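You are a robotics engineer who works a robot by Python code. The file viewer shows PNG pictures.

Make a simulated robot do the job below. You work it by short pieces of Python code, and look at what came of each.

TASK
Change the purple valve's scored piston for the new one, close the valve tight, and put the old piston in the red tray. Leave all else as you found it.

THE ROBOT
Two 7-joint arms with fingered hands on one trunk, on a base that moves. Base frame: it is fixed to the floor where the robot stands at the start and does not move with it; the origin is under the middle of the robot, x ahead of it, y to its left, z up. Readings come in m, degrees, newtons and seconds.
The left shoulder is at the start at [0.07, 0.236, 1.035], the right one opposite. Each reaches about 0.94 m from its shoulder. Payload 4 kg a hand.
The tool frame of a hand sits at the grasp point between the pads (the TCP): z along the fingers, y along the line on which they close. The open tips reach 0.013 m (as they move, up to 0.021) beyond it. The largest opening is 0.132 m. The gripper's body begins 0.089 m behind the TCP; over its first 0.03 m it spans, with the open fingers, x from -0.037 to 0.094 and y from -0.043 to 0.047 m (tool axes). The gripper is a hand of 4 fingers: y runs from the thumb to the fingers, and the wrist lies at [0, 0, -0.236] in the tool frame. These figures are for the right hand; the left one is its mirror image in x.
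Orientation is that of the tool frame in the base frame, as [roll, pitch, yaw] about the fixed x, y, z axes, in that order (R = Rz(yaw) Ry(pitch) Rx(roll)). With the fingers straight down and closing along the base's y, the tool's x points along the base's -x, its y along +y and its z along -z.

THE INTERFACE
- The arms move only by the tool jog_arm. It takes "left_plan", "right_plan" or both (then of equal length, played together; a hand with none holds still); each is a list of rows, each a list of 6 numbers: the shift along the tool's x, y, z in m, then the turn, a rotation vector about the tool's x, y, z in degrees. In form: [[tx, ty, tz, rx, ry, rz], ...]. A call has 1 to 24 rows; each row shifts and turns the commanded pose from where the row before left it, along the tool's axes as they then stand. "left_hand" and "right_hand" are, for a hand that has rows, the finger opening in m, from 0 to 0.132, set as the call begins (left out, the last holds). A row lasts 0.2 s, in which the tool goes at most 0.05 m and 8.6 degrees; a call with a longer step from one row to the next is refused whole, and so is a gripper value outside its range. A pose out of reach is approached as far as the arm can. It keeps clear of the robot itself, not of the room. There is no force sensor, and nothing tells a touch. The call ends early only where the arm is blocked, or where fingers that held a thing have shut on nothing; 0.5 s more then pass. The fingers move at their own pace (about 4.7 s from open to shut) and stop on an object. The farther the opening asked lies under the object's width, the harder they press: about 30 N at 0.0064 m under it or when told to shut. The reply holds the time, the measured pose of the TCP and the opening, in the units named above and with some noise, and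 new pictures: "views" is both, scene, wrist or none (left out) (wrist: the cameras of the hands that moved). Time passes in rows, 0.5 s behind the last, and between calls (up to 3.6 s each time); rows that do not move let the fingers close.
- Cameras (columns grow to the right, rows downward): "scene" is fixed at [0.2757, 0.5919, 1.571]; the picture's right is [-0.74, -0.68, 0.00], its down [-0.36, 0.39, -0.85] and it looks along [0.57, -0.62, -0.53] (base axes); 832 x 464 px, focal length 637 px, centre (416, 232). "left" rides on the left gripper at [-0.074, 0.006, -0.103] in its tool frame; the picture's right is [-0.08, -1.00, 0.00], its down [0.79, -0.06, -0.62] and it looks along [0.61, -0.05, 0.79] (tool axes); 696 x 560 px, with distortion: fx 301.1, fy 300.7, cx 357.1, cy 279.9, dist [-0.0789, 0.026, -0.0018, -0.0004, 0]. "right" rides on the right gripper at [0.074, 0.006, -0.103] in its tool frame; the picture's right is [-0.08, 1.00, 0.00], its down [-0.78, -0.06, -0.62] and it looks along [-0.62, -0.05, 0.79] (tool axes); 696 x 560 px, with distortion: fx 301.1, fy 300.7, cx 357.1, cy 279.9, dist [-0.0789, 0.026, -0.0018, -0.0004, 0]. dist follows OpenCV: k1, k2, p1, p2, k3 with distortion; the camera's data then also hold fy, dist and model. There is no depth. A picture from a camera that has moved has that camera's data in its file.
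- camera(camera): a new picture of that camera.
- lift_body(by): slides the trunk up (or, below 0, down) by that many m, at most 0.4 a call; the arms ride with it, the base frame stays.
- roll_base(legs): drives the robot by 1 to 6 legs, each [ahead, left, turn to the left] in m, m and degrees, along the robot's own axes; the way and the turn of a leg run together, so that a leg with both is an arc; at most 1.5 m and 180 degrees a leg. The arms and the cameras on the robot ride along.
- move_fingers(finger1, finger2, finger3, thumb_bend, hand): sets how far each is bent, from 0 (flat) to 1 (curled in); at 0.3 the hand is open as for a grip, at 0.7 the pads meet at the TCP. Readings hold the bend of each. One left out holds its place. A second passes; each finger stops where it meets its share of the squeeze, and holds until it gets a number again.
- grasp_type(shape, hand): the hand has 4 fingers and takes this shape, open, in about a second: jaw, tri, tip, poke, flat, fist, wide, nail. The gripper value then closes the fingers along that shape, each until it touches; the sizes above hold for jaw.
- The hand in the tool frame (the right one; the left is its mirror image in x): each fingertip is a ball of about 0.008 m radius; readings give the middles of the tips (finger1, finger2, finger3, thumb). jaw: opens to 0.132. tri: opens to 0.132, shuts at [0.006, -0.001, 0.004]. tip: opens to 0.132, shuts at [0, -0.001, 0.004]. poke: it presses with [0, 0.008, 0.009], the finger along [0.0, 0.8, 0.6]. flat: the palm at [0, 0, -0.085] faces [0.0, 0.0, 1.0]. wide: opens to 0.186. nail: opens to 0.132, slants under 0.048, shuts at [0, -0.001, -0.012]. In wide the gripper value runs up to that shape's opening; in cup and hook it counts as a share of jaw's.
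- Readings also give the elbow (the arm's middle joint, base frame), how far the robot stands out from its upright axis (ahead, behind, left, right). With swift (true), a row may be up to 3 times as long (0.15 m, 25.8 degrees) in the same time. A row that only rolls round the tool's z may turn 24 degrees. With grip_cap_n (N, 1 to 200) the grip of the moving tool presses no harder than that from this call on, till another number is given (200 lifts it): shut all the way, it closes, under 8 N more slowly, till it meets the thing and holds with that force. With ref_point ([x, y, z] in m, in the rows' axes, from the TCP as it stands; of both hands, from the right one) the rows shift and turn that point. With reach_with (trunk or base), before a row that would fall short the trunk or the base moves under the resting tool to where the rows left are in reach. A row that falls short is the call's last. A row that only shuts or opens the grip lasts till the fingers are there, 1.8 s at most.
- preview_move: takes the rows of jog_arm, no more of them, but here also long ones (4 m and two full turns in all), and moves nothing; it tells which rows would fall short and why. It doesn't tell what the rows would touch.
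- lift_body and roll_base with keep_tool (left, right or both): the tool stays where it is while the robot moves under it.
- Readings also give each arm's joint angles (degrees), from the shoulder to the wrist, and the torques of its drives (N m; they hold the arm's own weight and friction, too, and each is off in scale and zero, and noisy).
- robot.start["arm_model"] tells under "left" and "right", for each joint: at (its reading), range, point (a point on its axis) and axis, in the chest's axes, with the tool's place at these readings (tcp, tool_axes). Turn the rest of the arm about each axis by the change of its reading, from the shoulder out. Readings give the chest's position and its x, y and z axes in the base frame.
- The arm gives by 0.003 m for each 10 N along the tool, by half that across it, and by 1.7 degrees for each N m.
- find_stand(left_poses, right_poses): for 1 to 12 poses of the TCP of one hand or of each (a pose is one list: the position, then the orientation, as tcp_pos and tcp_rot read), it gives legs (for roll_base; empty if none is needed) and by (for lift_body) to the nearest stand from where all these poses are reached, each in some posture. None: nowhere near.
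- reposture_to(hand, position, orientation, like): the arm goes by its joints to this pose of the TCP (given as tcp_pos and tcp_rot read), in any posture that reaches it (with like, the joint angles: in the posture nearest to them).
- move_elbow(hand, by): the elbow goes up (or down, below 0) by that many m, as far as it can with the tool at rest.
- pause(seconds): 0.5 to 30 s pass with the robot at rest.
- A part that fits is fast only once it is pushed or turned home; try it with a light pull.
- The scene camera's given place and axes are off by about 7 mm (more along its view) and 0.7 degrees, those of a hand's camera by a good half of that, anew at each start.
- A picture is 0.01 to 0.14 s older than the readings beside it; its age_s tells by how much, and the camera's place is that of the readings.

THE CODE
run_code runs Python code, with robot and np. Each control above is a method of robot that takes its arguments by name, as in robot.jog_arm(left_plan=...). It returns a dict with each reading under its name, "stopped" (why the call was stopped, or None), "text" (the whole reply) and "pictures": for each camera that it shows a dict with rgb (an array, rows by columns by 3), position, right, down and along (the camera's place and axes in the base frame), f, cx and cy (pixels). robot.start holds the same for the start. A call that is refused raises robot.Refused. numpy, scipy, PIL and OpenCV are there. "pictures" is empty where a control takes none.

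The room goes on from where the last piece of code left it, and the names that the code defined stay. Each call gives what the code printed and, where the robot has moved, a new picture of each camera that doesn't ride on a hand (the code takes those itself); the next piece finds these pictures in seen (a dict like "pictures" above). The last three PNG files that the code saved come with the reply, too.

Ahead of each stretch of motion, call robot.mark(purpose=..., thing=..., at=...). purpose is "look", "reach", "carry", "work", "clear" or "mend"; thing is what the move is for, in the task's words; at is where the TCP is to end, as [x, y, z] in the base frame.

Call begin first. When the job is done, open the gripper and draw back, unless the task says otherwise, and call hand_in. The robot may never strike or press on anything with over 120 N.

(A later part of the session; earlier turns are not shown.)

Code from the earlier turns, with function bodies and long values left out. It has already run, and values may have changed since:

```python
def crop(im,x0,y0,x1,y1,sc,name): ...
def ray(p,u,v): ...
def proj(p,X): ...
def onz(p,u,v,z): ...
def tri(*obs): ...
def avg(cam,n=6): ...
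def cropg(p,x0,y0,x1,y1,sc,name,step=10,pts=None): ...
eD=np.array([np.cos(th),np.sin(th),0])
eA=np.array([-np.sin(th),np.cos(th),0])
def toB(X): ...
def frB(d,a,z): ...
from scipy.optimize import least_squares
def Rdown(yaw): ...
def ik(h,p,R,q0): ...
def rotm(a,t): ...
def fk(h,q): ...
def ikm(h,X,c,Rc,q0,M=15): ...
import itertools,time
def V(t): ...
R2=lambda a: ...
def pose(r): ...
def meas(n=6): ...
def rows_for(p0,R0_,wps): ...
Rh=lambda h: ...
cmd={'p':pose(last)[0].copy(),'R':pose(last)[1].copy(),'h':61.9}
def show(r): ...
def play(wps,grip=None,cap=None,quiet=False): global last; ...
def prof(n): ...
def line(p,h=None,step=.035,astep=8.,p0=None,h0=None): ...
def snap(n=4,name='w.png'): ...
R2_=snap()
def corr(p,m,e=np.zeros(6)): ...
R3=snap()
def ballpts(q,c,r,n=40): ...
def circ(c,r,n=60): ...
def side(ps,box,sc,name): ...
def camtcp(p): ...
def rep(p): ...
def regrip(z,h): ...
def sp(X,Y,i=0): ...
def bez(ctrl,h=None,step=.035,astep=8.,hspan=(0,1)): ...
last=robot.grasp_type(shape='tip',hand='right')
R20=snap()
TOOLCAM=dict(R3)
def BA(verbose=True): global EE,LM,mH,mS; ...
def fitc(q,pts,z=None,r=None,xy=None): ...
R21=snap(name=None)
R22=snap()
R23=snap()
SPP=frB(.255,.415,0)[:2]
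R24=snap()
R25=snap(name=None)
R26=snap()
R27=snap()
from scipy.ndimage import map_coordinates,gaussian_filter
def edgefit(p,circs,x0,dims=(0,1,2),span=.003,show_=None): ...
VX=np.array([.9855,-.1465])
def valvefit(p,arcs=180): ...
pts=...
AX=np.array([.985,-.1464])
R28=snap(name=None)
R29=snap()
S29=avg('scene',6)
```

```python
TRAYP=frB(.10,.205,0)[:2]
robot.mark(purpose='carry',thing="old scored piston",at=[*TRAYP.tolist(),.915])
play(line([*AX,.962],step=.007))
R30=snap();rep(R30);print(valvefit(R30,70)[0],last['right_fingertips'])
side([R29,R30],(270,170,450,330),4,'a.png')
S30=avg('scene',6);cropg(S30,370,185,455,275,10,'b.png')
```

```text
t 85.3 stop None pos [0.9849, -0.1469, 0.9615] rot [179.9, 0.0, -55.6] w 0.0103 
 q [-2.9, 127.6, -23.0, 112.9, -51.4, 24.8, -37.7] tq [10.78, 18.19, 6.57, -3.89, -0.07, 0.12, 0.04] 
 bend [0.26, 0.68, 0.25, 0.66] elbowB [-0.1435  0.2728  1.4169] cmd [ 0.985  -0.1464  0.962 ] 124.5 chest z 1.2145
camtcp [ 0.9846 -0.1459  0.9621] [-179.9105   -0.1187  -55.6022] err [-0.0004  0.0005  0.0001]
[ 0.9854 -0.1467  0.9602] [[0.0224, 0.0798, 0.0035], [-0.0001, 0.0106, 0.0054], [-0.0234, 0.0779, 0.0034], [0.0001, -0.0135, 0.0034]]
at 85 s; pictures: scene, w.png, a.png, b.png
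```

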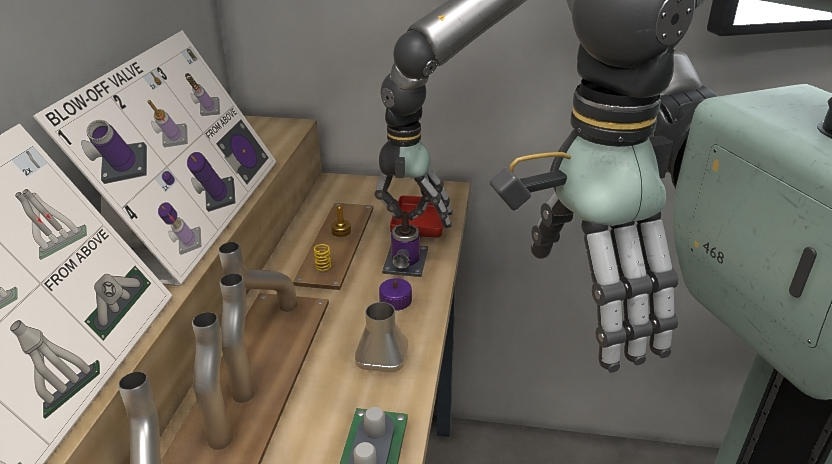

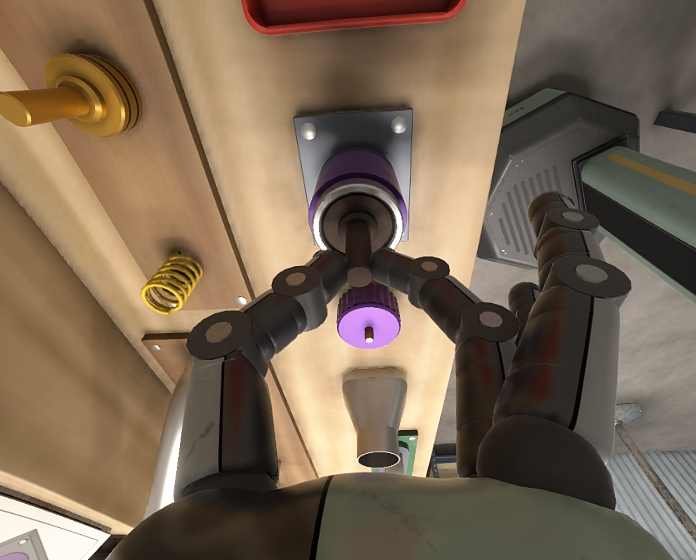

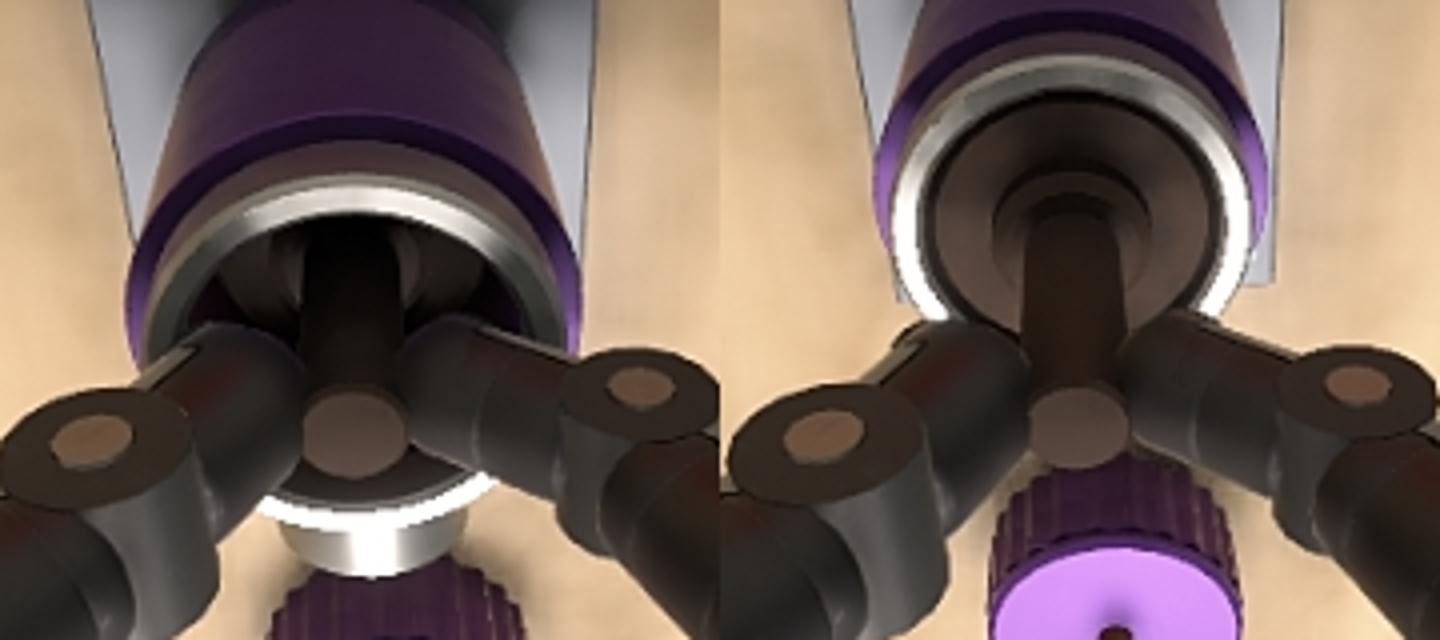

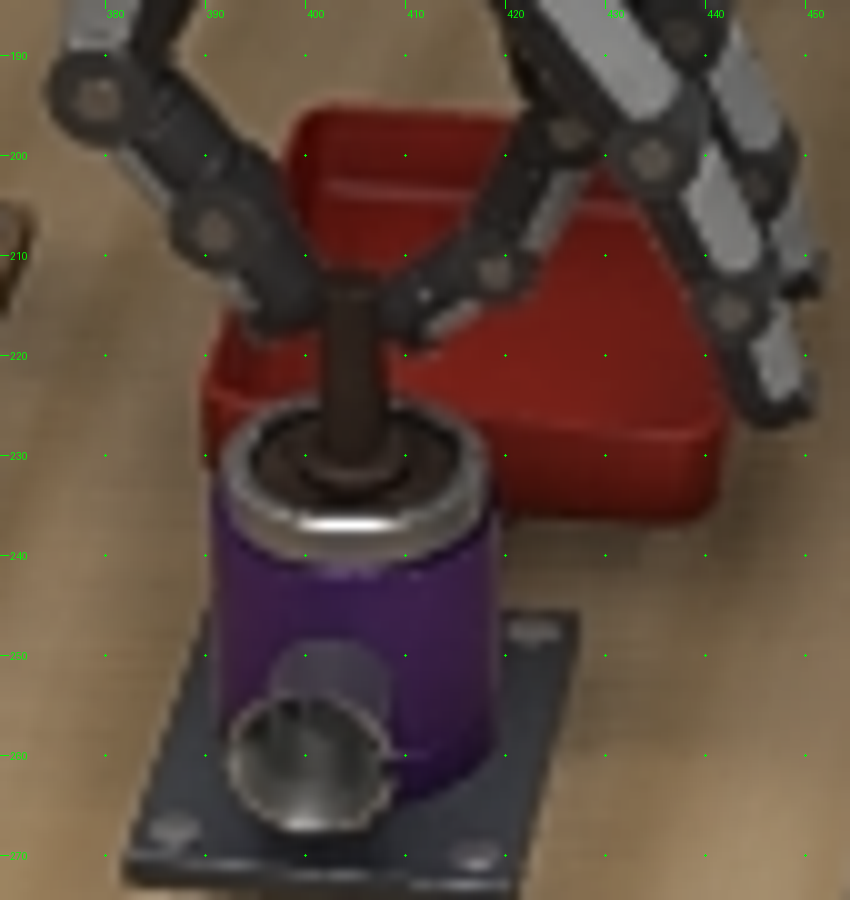

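```python
q=corr(R2_,mH,EE['R2'])
cs=np.array([onz(q,u,v,.872) for u,v in [(289,246),(378,257),(357,340),(281,331)]]);print([toB(c) for c in cs])
TRAYP=cs.mean(0)[:2]+eA[:2]*.008;print(TRAYP,toB([*TRAYP,0]))
robot.mark(purpose='carry',thing="old scored piston",at=[*TRAYP.tolist(),.917])
w=[(np.array([*AX,z]),124.5) for z in (.966,.973,.981,.990)]
sv=dict(cmd);cmd['p']=w[-1][0]
w+=bez([[*AX,1.015],[*TRAYP,1.02],[*TRAYP,.99],[*TRAYP,.928]],step=.022);cmd.update(sv)
w+=[(np.array([*TRAYP,z]),124.5) for z in (.922,.918,.916)]
print(len(w));play(w)
R31=snap();rep(R31);print(last['right_fingertips'])
side([R30,R31],(270,170,450,330),4,'a.png')
S31=avg('scene',6);cropg(S31,380,165,465,255,10,'b.png')
```

```text
[array([0.0455, 0.2802, 0.872 ]), array([0.1478, 0.2856, 0.872 ]), array([0.1524, 0.1391, 0.872 ]), array([0.0425, 0.1359, 0.872 ])]
[ 1.0594 -0.2662] [0.097  0.2182 0.    ]
19
t 89.5 stop None pos [1.0596, -0.2678, 0.9164] rot [-180.0, 0.0, -55.6] w 0.0104 
 q [4.0, 122.5, -45.0, 98.7, -46.0, 26.3, -57.6] tq [6.07, 19.77, 5.55, -3.89, -0.33, 0.35, -0.04] 
 bend [0.25, 0.68, 0.26, 0.66] elbowB [-0.1593  0.237   1.3837] cmd [ 1.0594 -0.2662  0.916 ] 124.5 chest z 1.2146
camtcp [ 1.0614 -0.2666  0.915 ] [-179.7597   -0.1099  -55.6526] err [ 0.002  -0.0004 -0.001 ]
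[[0.0224, 0.0798, 0.0035], [-0.0001, 0.0106, 0.0054], [-0.0223, 0.0783, 0.0032], [0.0001, -0.0135, 0.0034]]
at 89 s; pictures: scene, w.png, a.png, b.png
```

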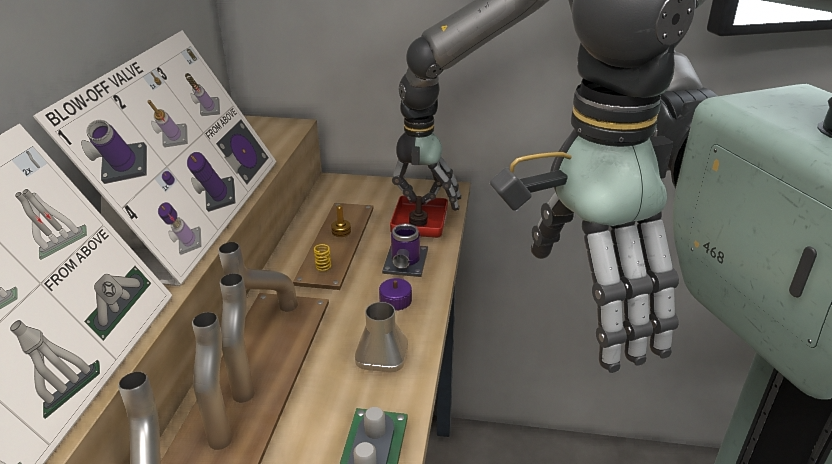

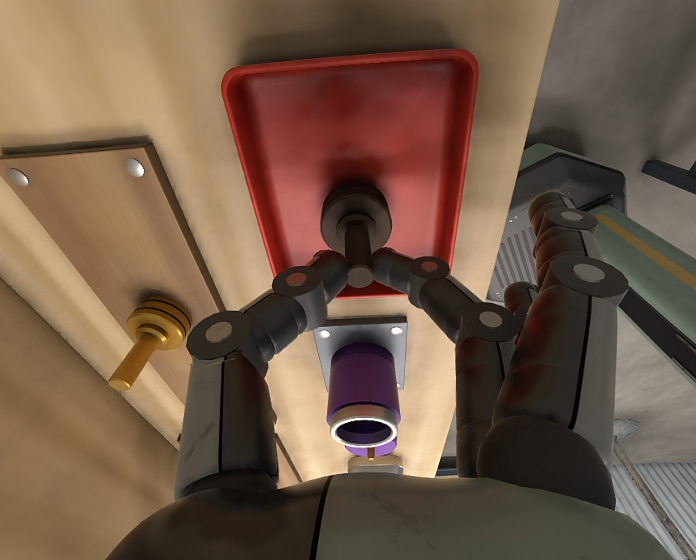

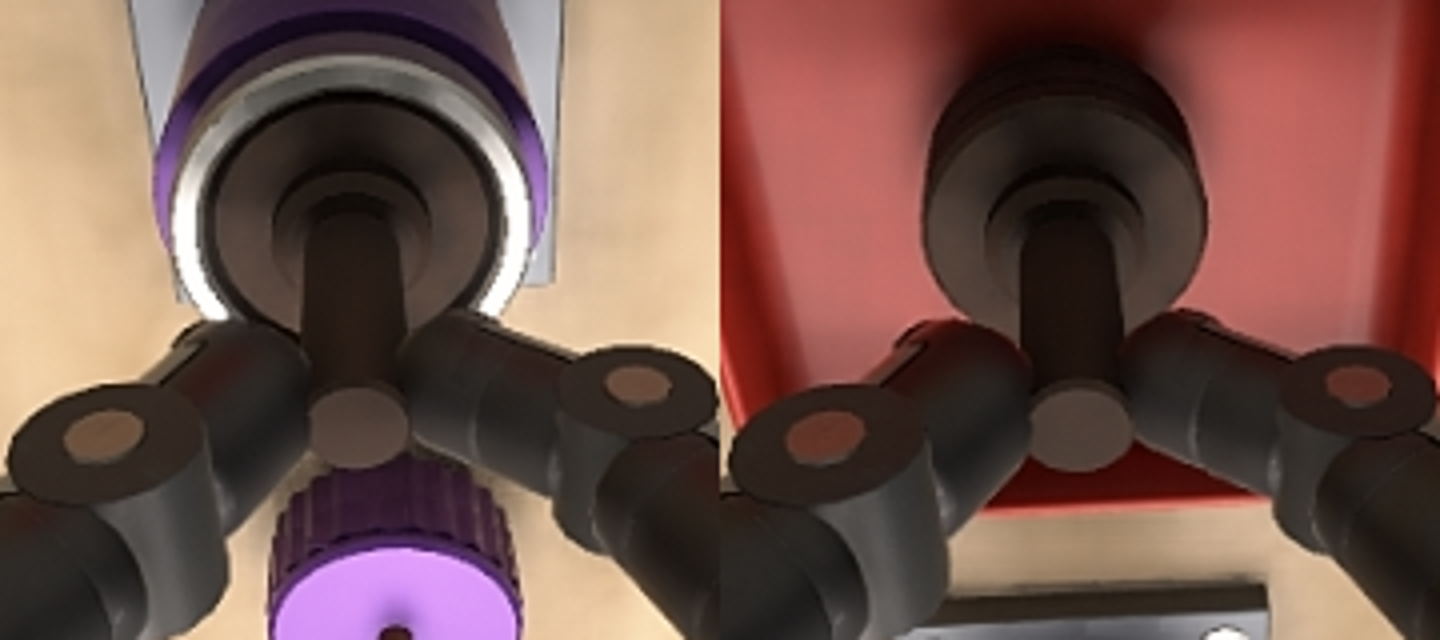

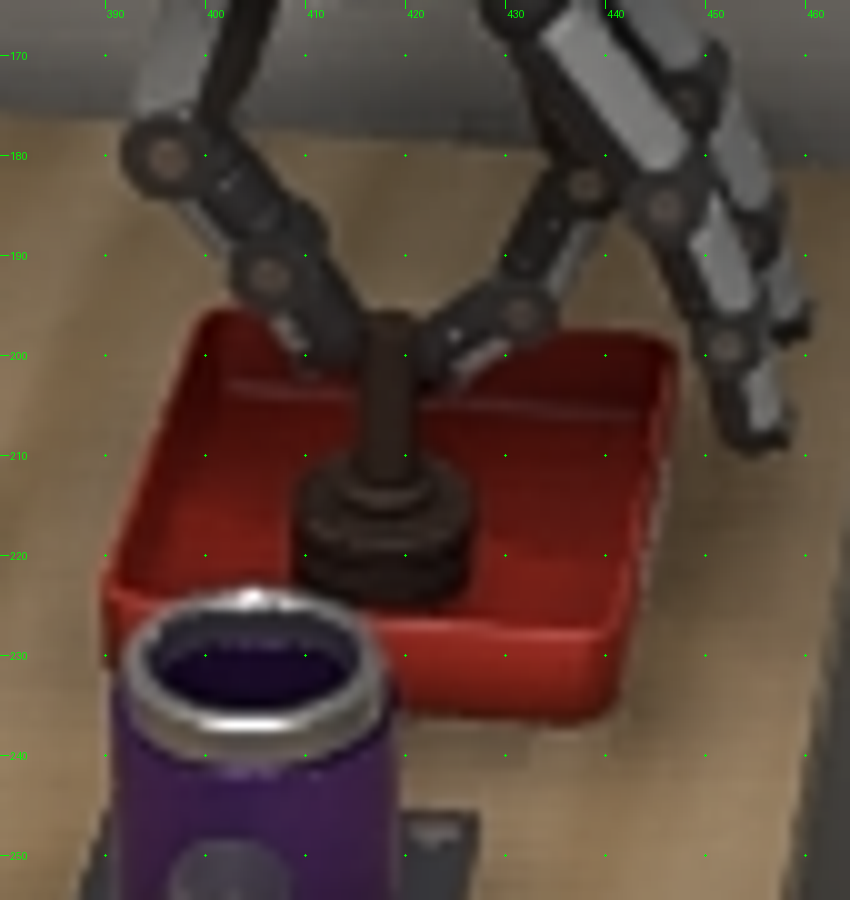

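```python
play([(np.array([*TRAYP,.9135]),124.5)])
robot.mark(purpose='clear',thing="old scored piston",at=[*TRAYP.tolist(),.95])
play([(cmd['p'],cmd['h'])],grip=.03)
R32=snap();rep(R32)
cropg(R32,95,285,205,400,7,'a.png')
cropg(R23,55,45,180,135,8,'b.png')
```

```text
t 89.8 stop None pos [1.0599, -0.2673, 0.9142] rot [-179.8, -0.1, -55.6] w 0.0111 
 q [4.0, 122.4, -45.0, 98.5, -45.9, 26.3, -57.7] tq [5.32, 18.33, 4.44, -2.73, -0.37, 0.35, -0.09] 
 bend [0.25, 0.69, 0.26, 0.66] elbowB [-0.1561  0.2375  1.3823] cmd [ 1.0594 -0.2662  0.9135] 124.5 chest z 1.2147
t 91.5 stop None pos [1.0607, -0.2685, 0.913] rot [179.9, 0.1, -55.6] w 0.0317 
 q [3.9, 122.1, -45.1, 98.6, -45.8, 26.1, -57.6] tq [7.41, 21.26, 5.95, -4.44, -0.18, 0.13, 0.03] 
 bend [0.03, 0.61, 0.03, 0.6] elbowB [-0.1548  0.239   1.3823] cmd [ 1.0594 -0.2662  0.9135] 124.5 chest z 1.2146
camtcp [ 1.061  -0.2671  0.912 ] [-179.9204   -0.0024  -55.5447] err [ 0.0016 -0.0008 -0.0015]
at 92 s; pictures: scene, w.png, a.png, b.png
```

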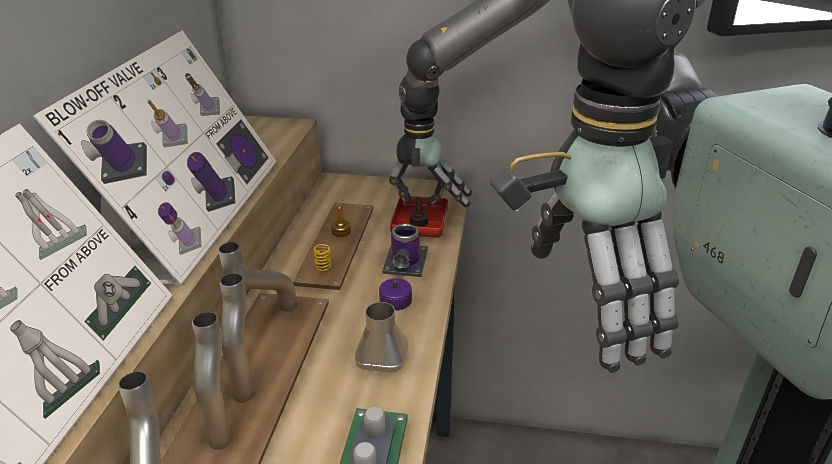

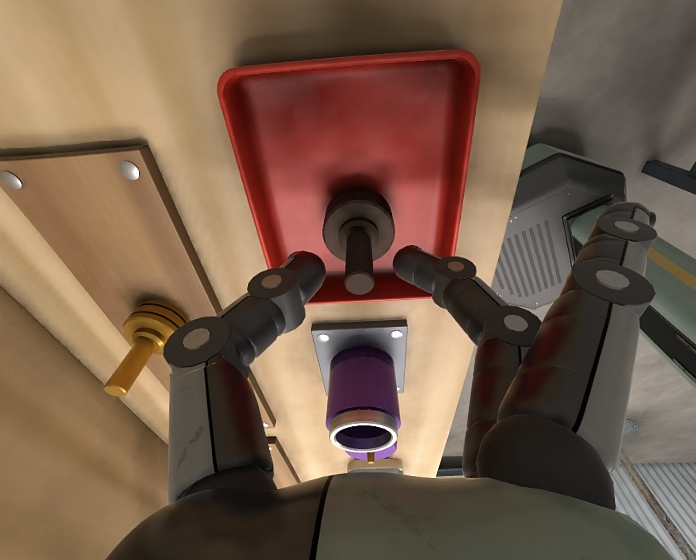

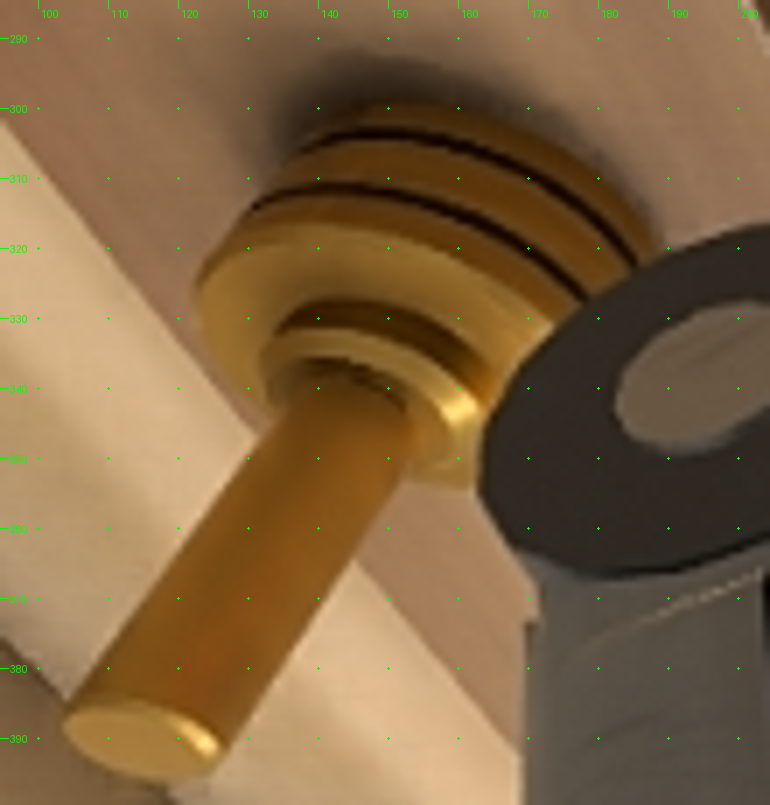

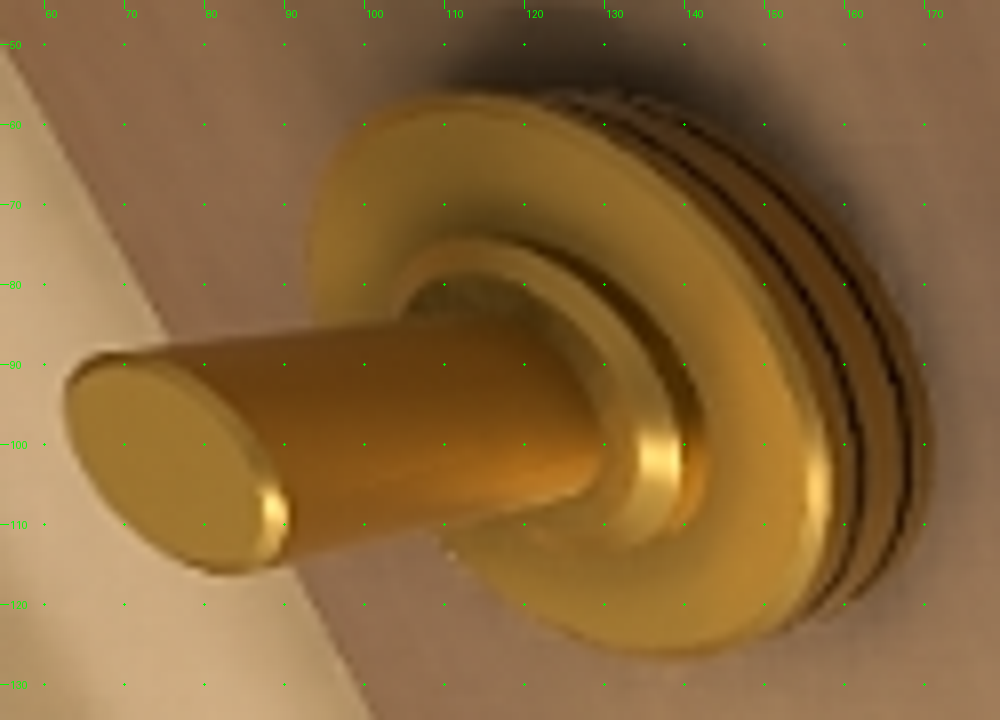

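```python
X,e=tri((corr(R32,mH),114.8,390.5),(corr(R23,mH),76,103),(corr(R3,mH),638.3,207));print(X,e)
NP_=X[:2].copy()
robot.mark(purpose='reach',thing="new piston",at=[*NP_.tolist(),.92])
play(bez([[*TRAYP,.975],[*TRAYP,.98],[*NP_,.98],[*NP_,.944]],step=.028))
R33=snap();rep(R33)
cropg(R33,300,150,420,280,8,'a.png')
S33=avg('scene',6);cropg(S33,300,165,385,245,11,'b.png')
```

```text
[ 1.1475 -0.1217  0.9199] [0.0005, 0.0005, 0.001]
t 94.0 stop None pos [1.148, -0.1224, 0.9443] rot [179.9, 0.1, -55.6] w 0.0317 
 q [-39.0, 128.1, -7.5, 70.4, -46.0, 43.3, -52.2] tq [16.55, 15.33, 3.96, -5.82, -0.14, 0.03, 0.1] 
 bend [0.02, 0.61, 0.01, 0.6] elbowB [-0.0375  0.3309  1.3594] cmd [ 1.1475 -0.1217  0.944 ] 124.5 chest z 1.2146
camtcp [ 1.1507 -0.1218  0.9435] [-179.8717   -0.1134  -55.5541] err [ 0.0033 -0.0001 -0.0005]
at 94 s; pictures: scene, w.png, a.png, b.png
```

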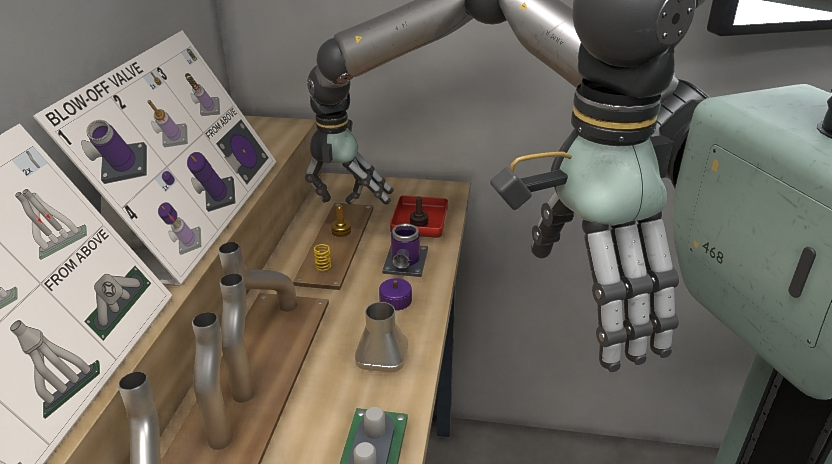

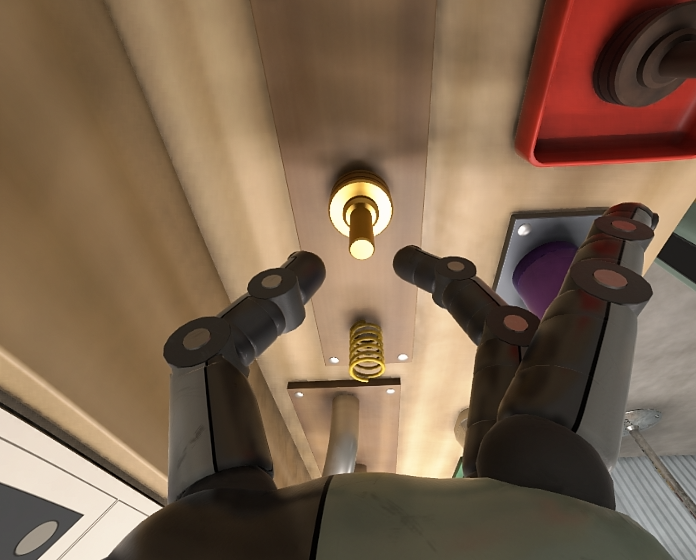

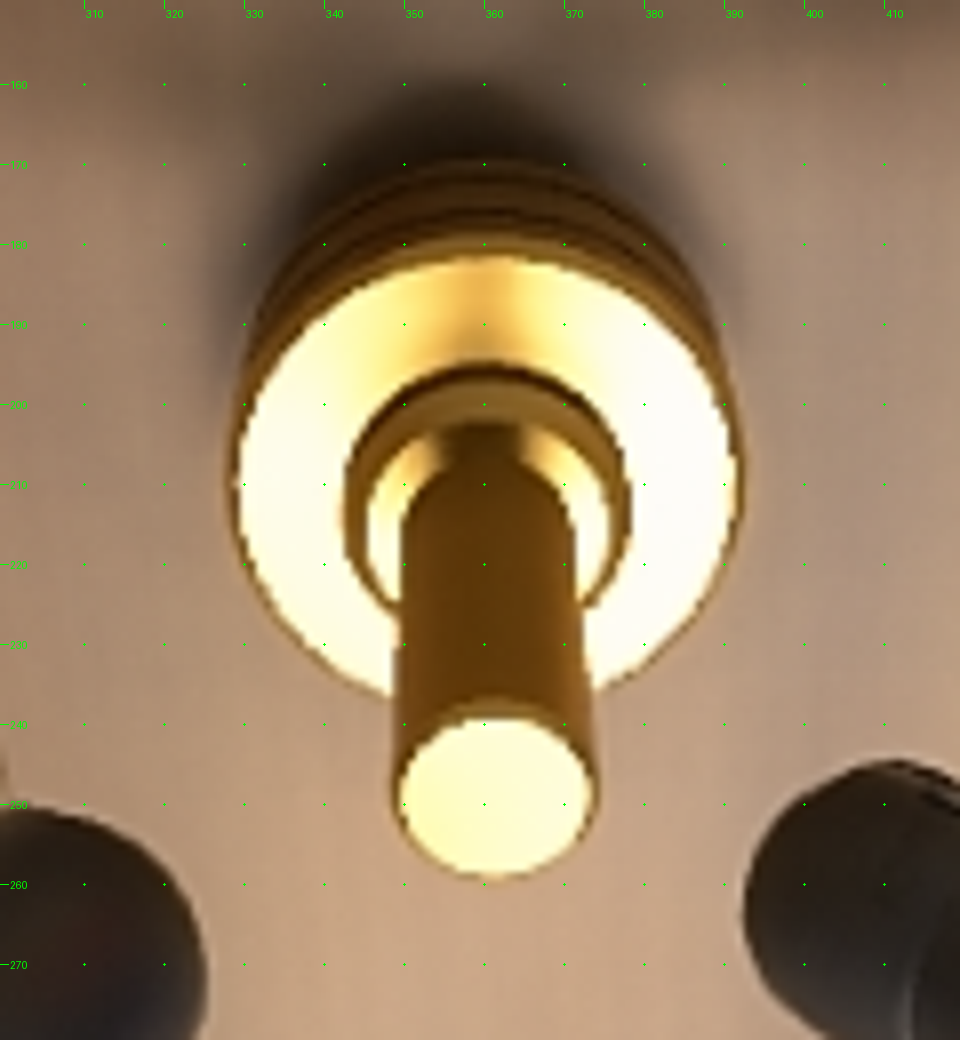

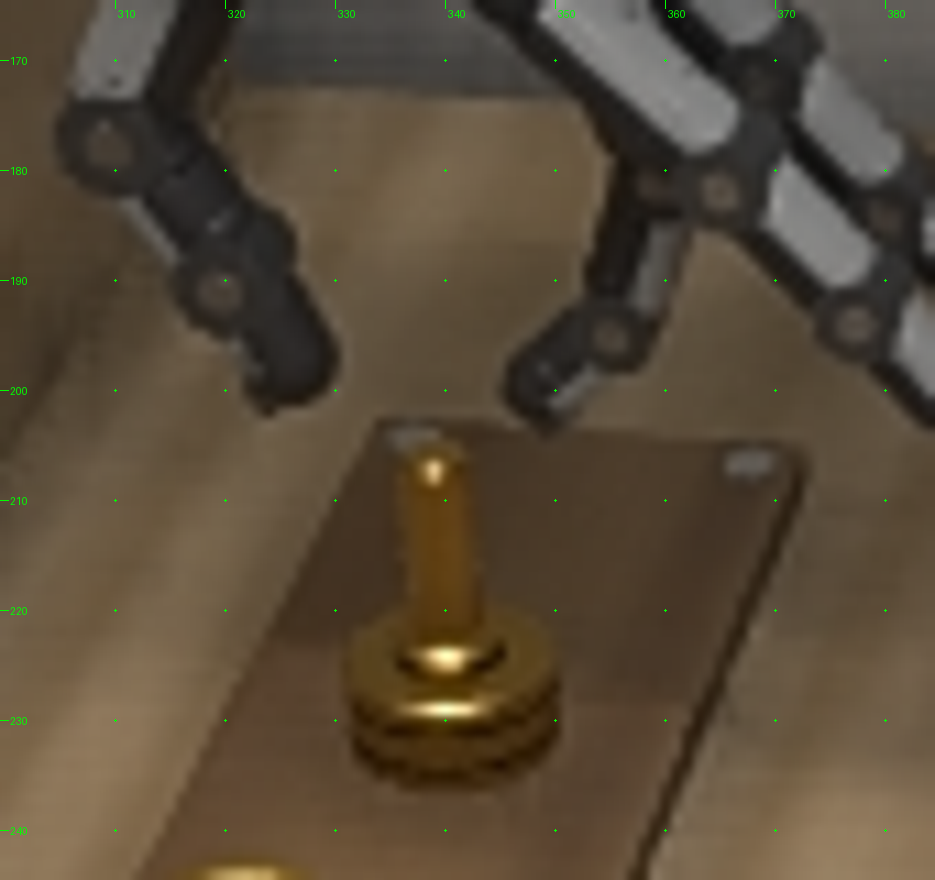

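```python
q=corr(R33,mH);t_=camtcp(R33)[0]
top=onz(q,361.3,249.3,.9197);print(top-t_)
f=fitc(q,[(329.2,210),(391.4,209),(360,181.5),(348,236),(374,235.3),(340,188.5),(381,188.7)],z=.8735);print(f,f[0]-t_[:2])
f=fitc(q,[(329.2,210),(391.4,209),(360,181.5),(348,236),(374,235.3),(340,188.5),(381,188.7)],xy=top[:2]);print(f)
print(fitc(q,[(327.5,209),(392.8,208),(360,178.7)],xy=top[:2]))
print(fitc(q,[(360,169)],xy=top[:2],r=.0198))
```

```text
[-0.0024  0.0009 -0.0238]
(array([ 1.1478, -0.1198]), 0.8735, np.float64(0.0193), np.float64(0.15)) [-0.0029  0.002 ]
(array([ 1.1483, -0.1209]), np.float64(1.0477), np.float64(0.0802), np.float64(0.0))
(array([ 1.1483, -0.1209]), np.float64(0.8749), np.float64(0.0202), np.float64(0.2))
(array([ 1.1483, -0.1209]), np.float64(0.8558), 0.0198, np.float64(0.0))
at 94 s; pictures: none, as the robot has not moved
```

```python
NP2=NP_+[-.0022,.001]
play(line([*NP2,.9195],step=.007),grip=.021)
R34=snap(name=None);rep(R34)
play([(cmd['p'],cmd['h'])],grip=0.0,cap=15)
R35=snap();rep(R35);print(last['right_fingertips'])
side([R34,R35],(270,170,450,330),4,'a.png')
```

```text
t 95.5 stop None pos [1.1453, -0.1208, 0.9186] rot [179.9, 0.1, -55.5] w 0.0205 
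 q [-41.4, 126.7, -6.0, 71.3, -44.2, 40.8, -50.8] tq [16.25, 15.48, 3.77, -5.8, -0.27, 0.09, 0.07] 
 bend [0.02, 0.63, 0.01, 0.63] elbowB [-0.0355  0.3279  1.3487] cmd [ 1.1453 -0.1207  0.9195] 124.5 chest z 1.2146
camtcp [ 1.1458 -0.1217  0.9185] [-179.94     -0.0382  -55.4756] err [ 0.0006 -0.001  -0.001 ]
t 97.0 stop None pos [1.1453, -0.121, 0.9184] rot [179.9, 0.1, -55.6] w 0.0092 
 q [-41.5, 126.6, -6.1, 71.3, -44.2, 40.8, -50.8] tq [16.48, 15.86, 4.08, -5.46, -0.22, 0.04, 0.02] 
 bend [0.12, 0.69, 0.1, 0.66] elbowB [-0.0355  0.3279  1.3487] cmd [ 1.1453 -0.1207  0.9195] 124.5 chest z 1.2145
camtcp [ 1.146  -0.1218  0.9183] [-179.9584   -0.0556  -55.4921] err [ 0.0007 -0.0011 -0.0012]
[[0.0228, 0.0922, -0.0044], [0.0003, 0.009, 0.0049], [-0.0232, 0.0926, -0.0045], [0.0002, -0.0135, 0.0025]]
at 97 s; pictures: scene, w.png, a.png
```

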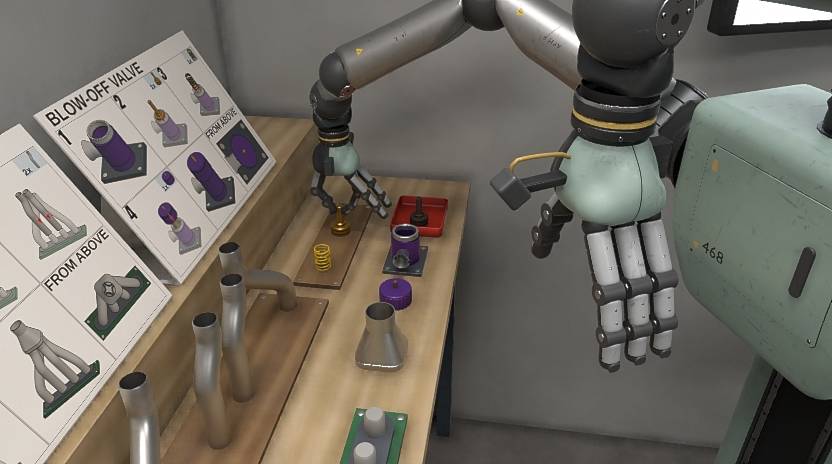

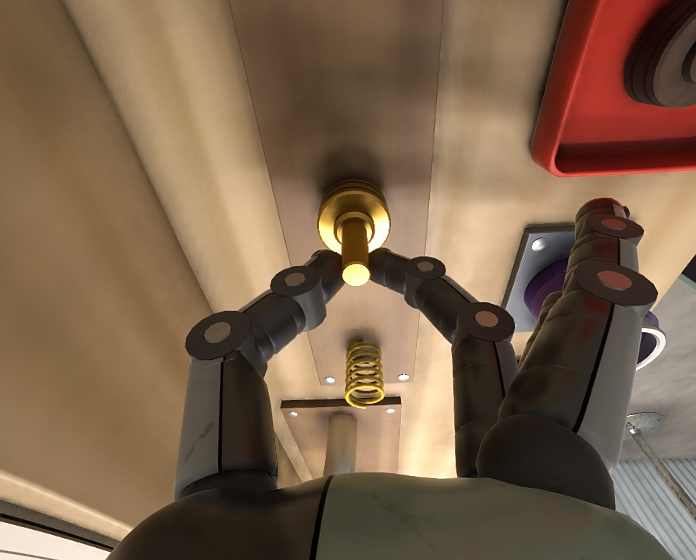

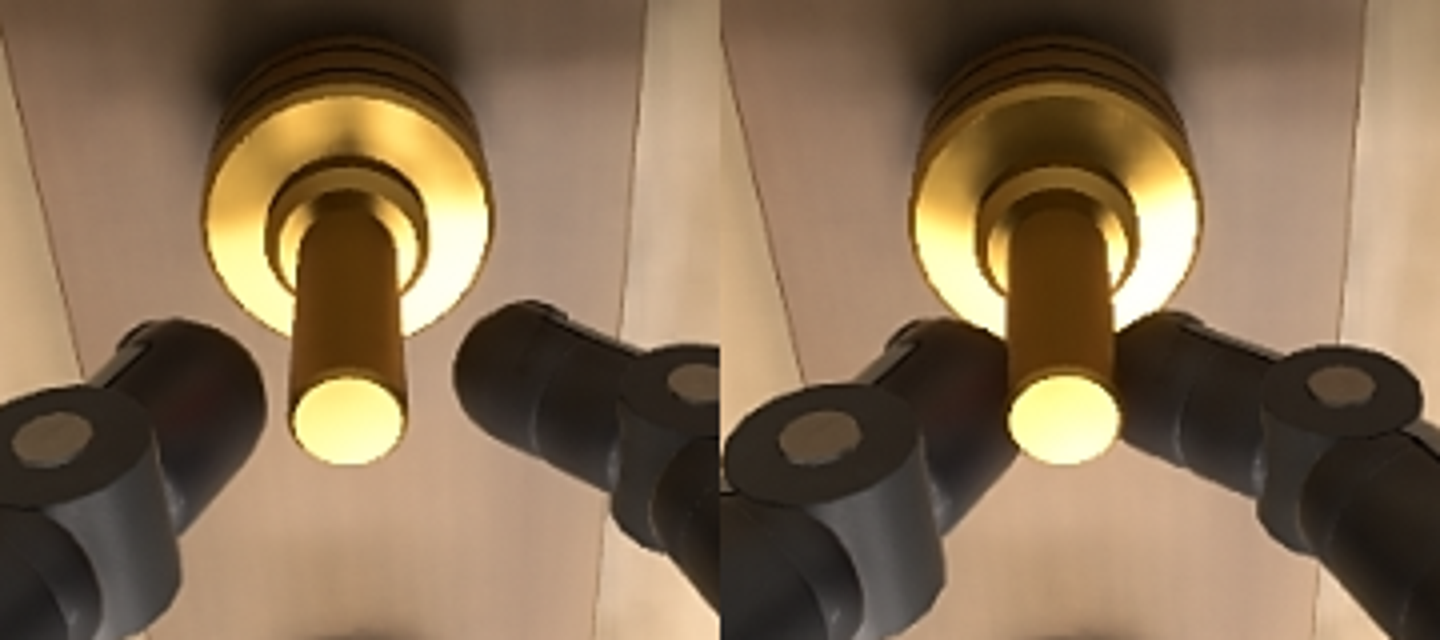

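```python
robot.mark(purpose='carry',thing="new piston",at=[*AX.tolist(),.929])
PX=VX-eD[:2]*.0015+[-.0005,0]
w=bez([[*NP2,1.01],[*NP2,1.02],[*PX,1.035],[*PX,.989]],step=.022)
print([ (round(np.linalg.norm(p[:2]-VX),3),round(p[2],3)) for p,h in w])
play(w)
R36=snap();rep(R36);t_,pts=valvefit(R36,60);print(t_,last['right_fingertips'])
cropg(R36,300,140,420,295,7,'a.png')
S36=avg('scene',8);cropg(S36,380,190,430,250,16,'b.png')
```

```text
[(np.float64(0.162), np.float64(0.926)), (np.float64(0.162), np.float64(0.94)), (np.float64(0.16), np.float64(0.96)), (np.float64(0.156), np.float64(0.98)), (np.float64(0.144), np.float64(0.997)), (np.float64(0.127), np.float64(1.007)), (np.float64(0.108), np.float64(1.014)), (np.float64(0.088), np.float64(1.017)), (np.float64(0.068), np.float64(1.018)), (np.float64(0.047), np.float64(1.016)), (np.float64(0.027), np.float64(1.013)), (np.float64(0.009), np.float64(1.005)), (np.float64(0.001), np.float64(0.996)), (np.float64(0.002), np.float64(0.989))]
t 100.2 stop None pos [0.9829, -0.1464, 0.9892] rot [179.9, 0.0, -55.6] w 0.0092 
 q [1.2, 127.7, -21.6, 112.7, -56.7, 27.1, -39.4] tq [10.0, 17.18, 6.55, -4.22, -0.12, 0.17, 0.02] 
 bend [0.27, 0.69, 0.24, 0.66] elbowB [-0.1545  0.2631  1.4196] cmd [ 0.9838 -0.1473  0.989 ] 124.5 chest z 1.2146
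camtcp [ 0.9844 -0.1484  0.9885] [-179.8636   -0.1202  -55.5898] err [ 0.0006 -0.001  -0.0005]
[ 0.9841 -0.1474  0.9861] [[0.0225, 0.077, 0.0038], [0.0003, 0.009, 0.0049], [-0.0228, 0.0796, 0.0044], [0.0002, -0.0135, 0.0025]]
at 100 s; pictures: scene, w.png, a.png, b.png
```

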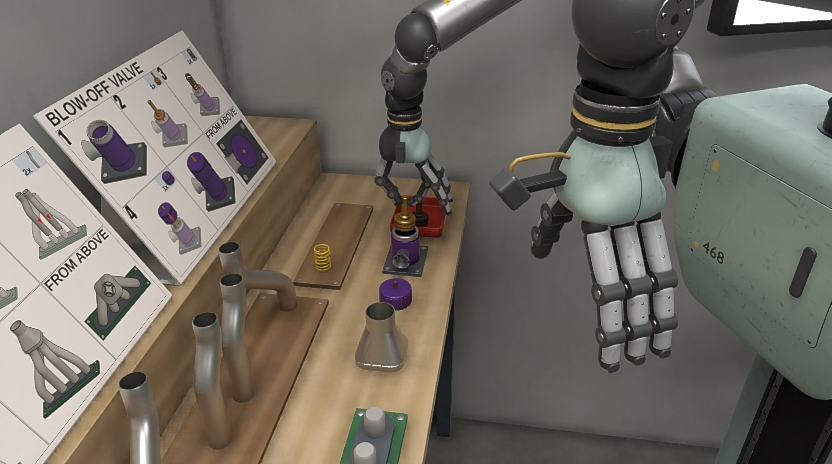

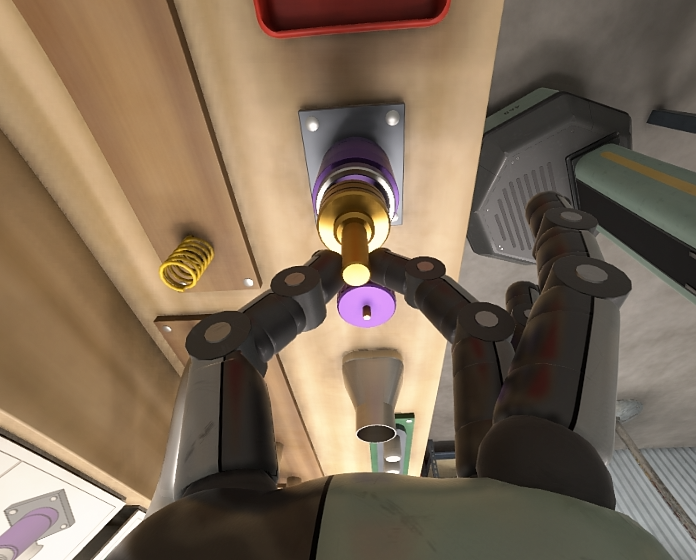

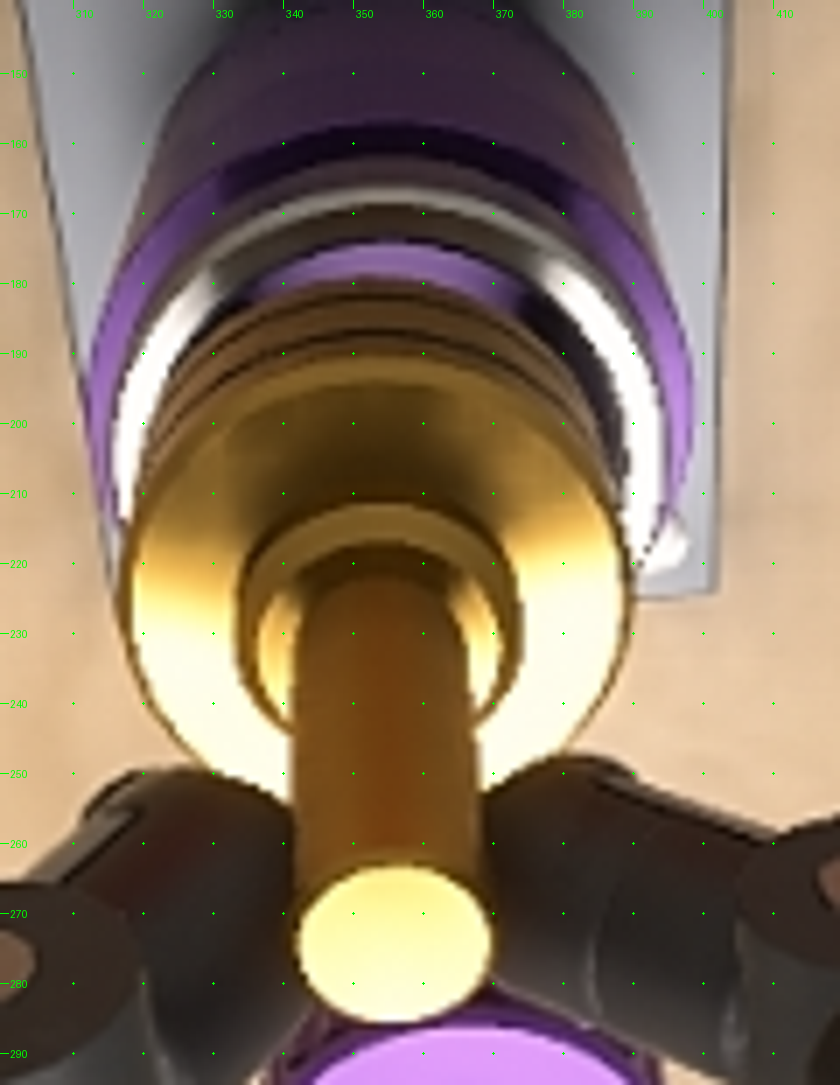

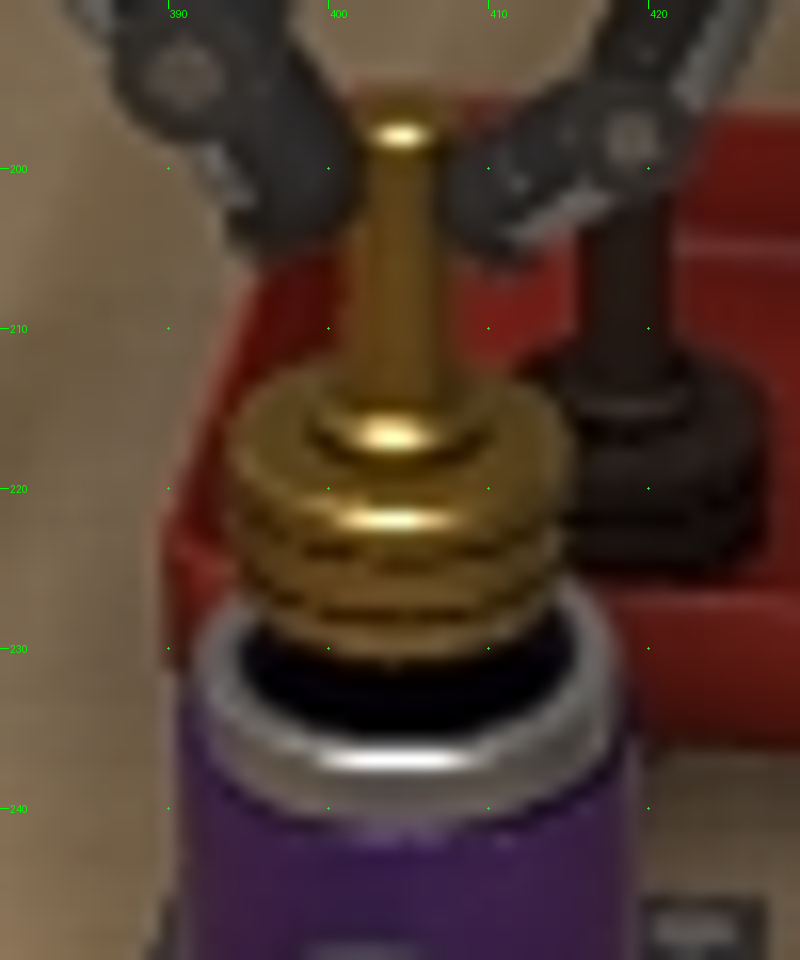

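```python
q=corr(R36,mH);qs=corr(S36,mS)
def ext(c,r):
    a=proj(q,circ(c,r,360));b=proj(qs,circ(c,r,360))
    return np.array([a[:,1].min(),(a[:,0].min()+a[:,0].max())/2,b[:,1].max(),(b[:,0].min()+b[:,0].max())/2])
rim=ext([*VX,.919],.0213);print(rim)
obsrim=np.array([174,354.6,235.6,404.9]);obsp=np.array([179,352.7,230.8,404.3])
s=least_squares(lambda x:((ext(x,.020)-rim)-(obsp-obsrim))*[1,1,.6,.6],[*VX,.927],x_scale=.001)
dd=s.x-[*VX,.919];print(dd,dd@eD,dd@eA,s.fun)
tc=corr(TOOLCAM,mH)
print(onz(tc,355.8,274.6,-.0012),fitc(tc,[(316.3,225),(390.3,223),(353.3,190.5)],z=.0435))
```

```text
[174.6739 354.845  236.2001 404.9058]
[ 0.0016 -0.0007  0.0088] 0.0009627250825710612 -0.0015055845586534001 [ 0.0034 -0.0173  0.0073  0.0945]
[ 0.0013 -0.001  -0.0012] (array([ 0.001 , -0.0024]), 0.0435, np.float64(0.0202), np.float64(0.0))
at 100 s; pictures: none, as the robot has not moved
```

```python
PX2=PX+[-.0015,.0006]
play([(np.array([*PX2,z]),124.5) for z in (.987,.984,.981,.978,.975,.971,.966,.961)])
R37=snap();rep(R37);t_,pts=valvefit(R37,60);print(t_,last['right_fingertips'])
side([R36,R37],(270,150,450,330),4,'a.png')
S37=avg('scene',8);cropg(S37,380,190,430,250,16,'b.png')
```

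```text
t 102.0 stop None pos [0.982, -0.1463, 0.9597] rot [179.9, 0.1, -55.6] w 0.0092 
 q [-1.0, 125.0, -21.9, 113.0, -55.3, 23.5, -38.7] tq [10.19, 18.7, 6.88, -3.69, -0.16, 0.07, 0.09] 
 bend [0.27, 0.69, 0.24, 0.66] elbowB [-0.1424  0.26    1.4035] cmd [ 0.9823 -0.1467  0.961 ] 124.5 chest z 1.2145
camtcp [ 0.9828 -0.1461  0.9605] [-179.9739    0.0117  -55.636 ] err [ 0.0006  0.0006 -0.0005]
[ 0.9826 -0.147   0.9611] [[0.0225, 0.077, 0.0038], [0.0003, 0.009, 0.0049], [-0.0228, 0.0796, 0.0044], [0.0002, -0.0135, 0.0025]]
at 102 s; pictures: scene, w.png, a.png, b.png
```

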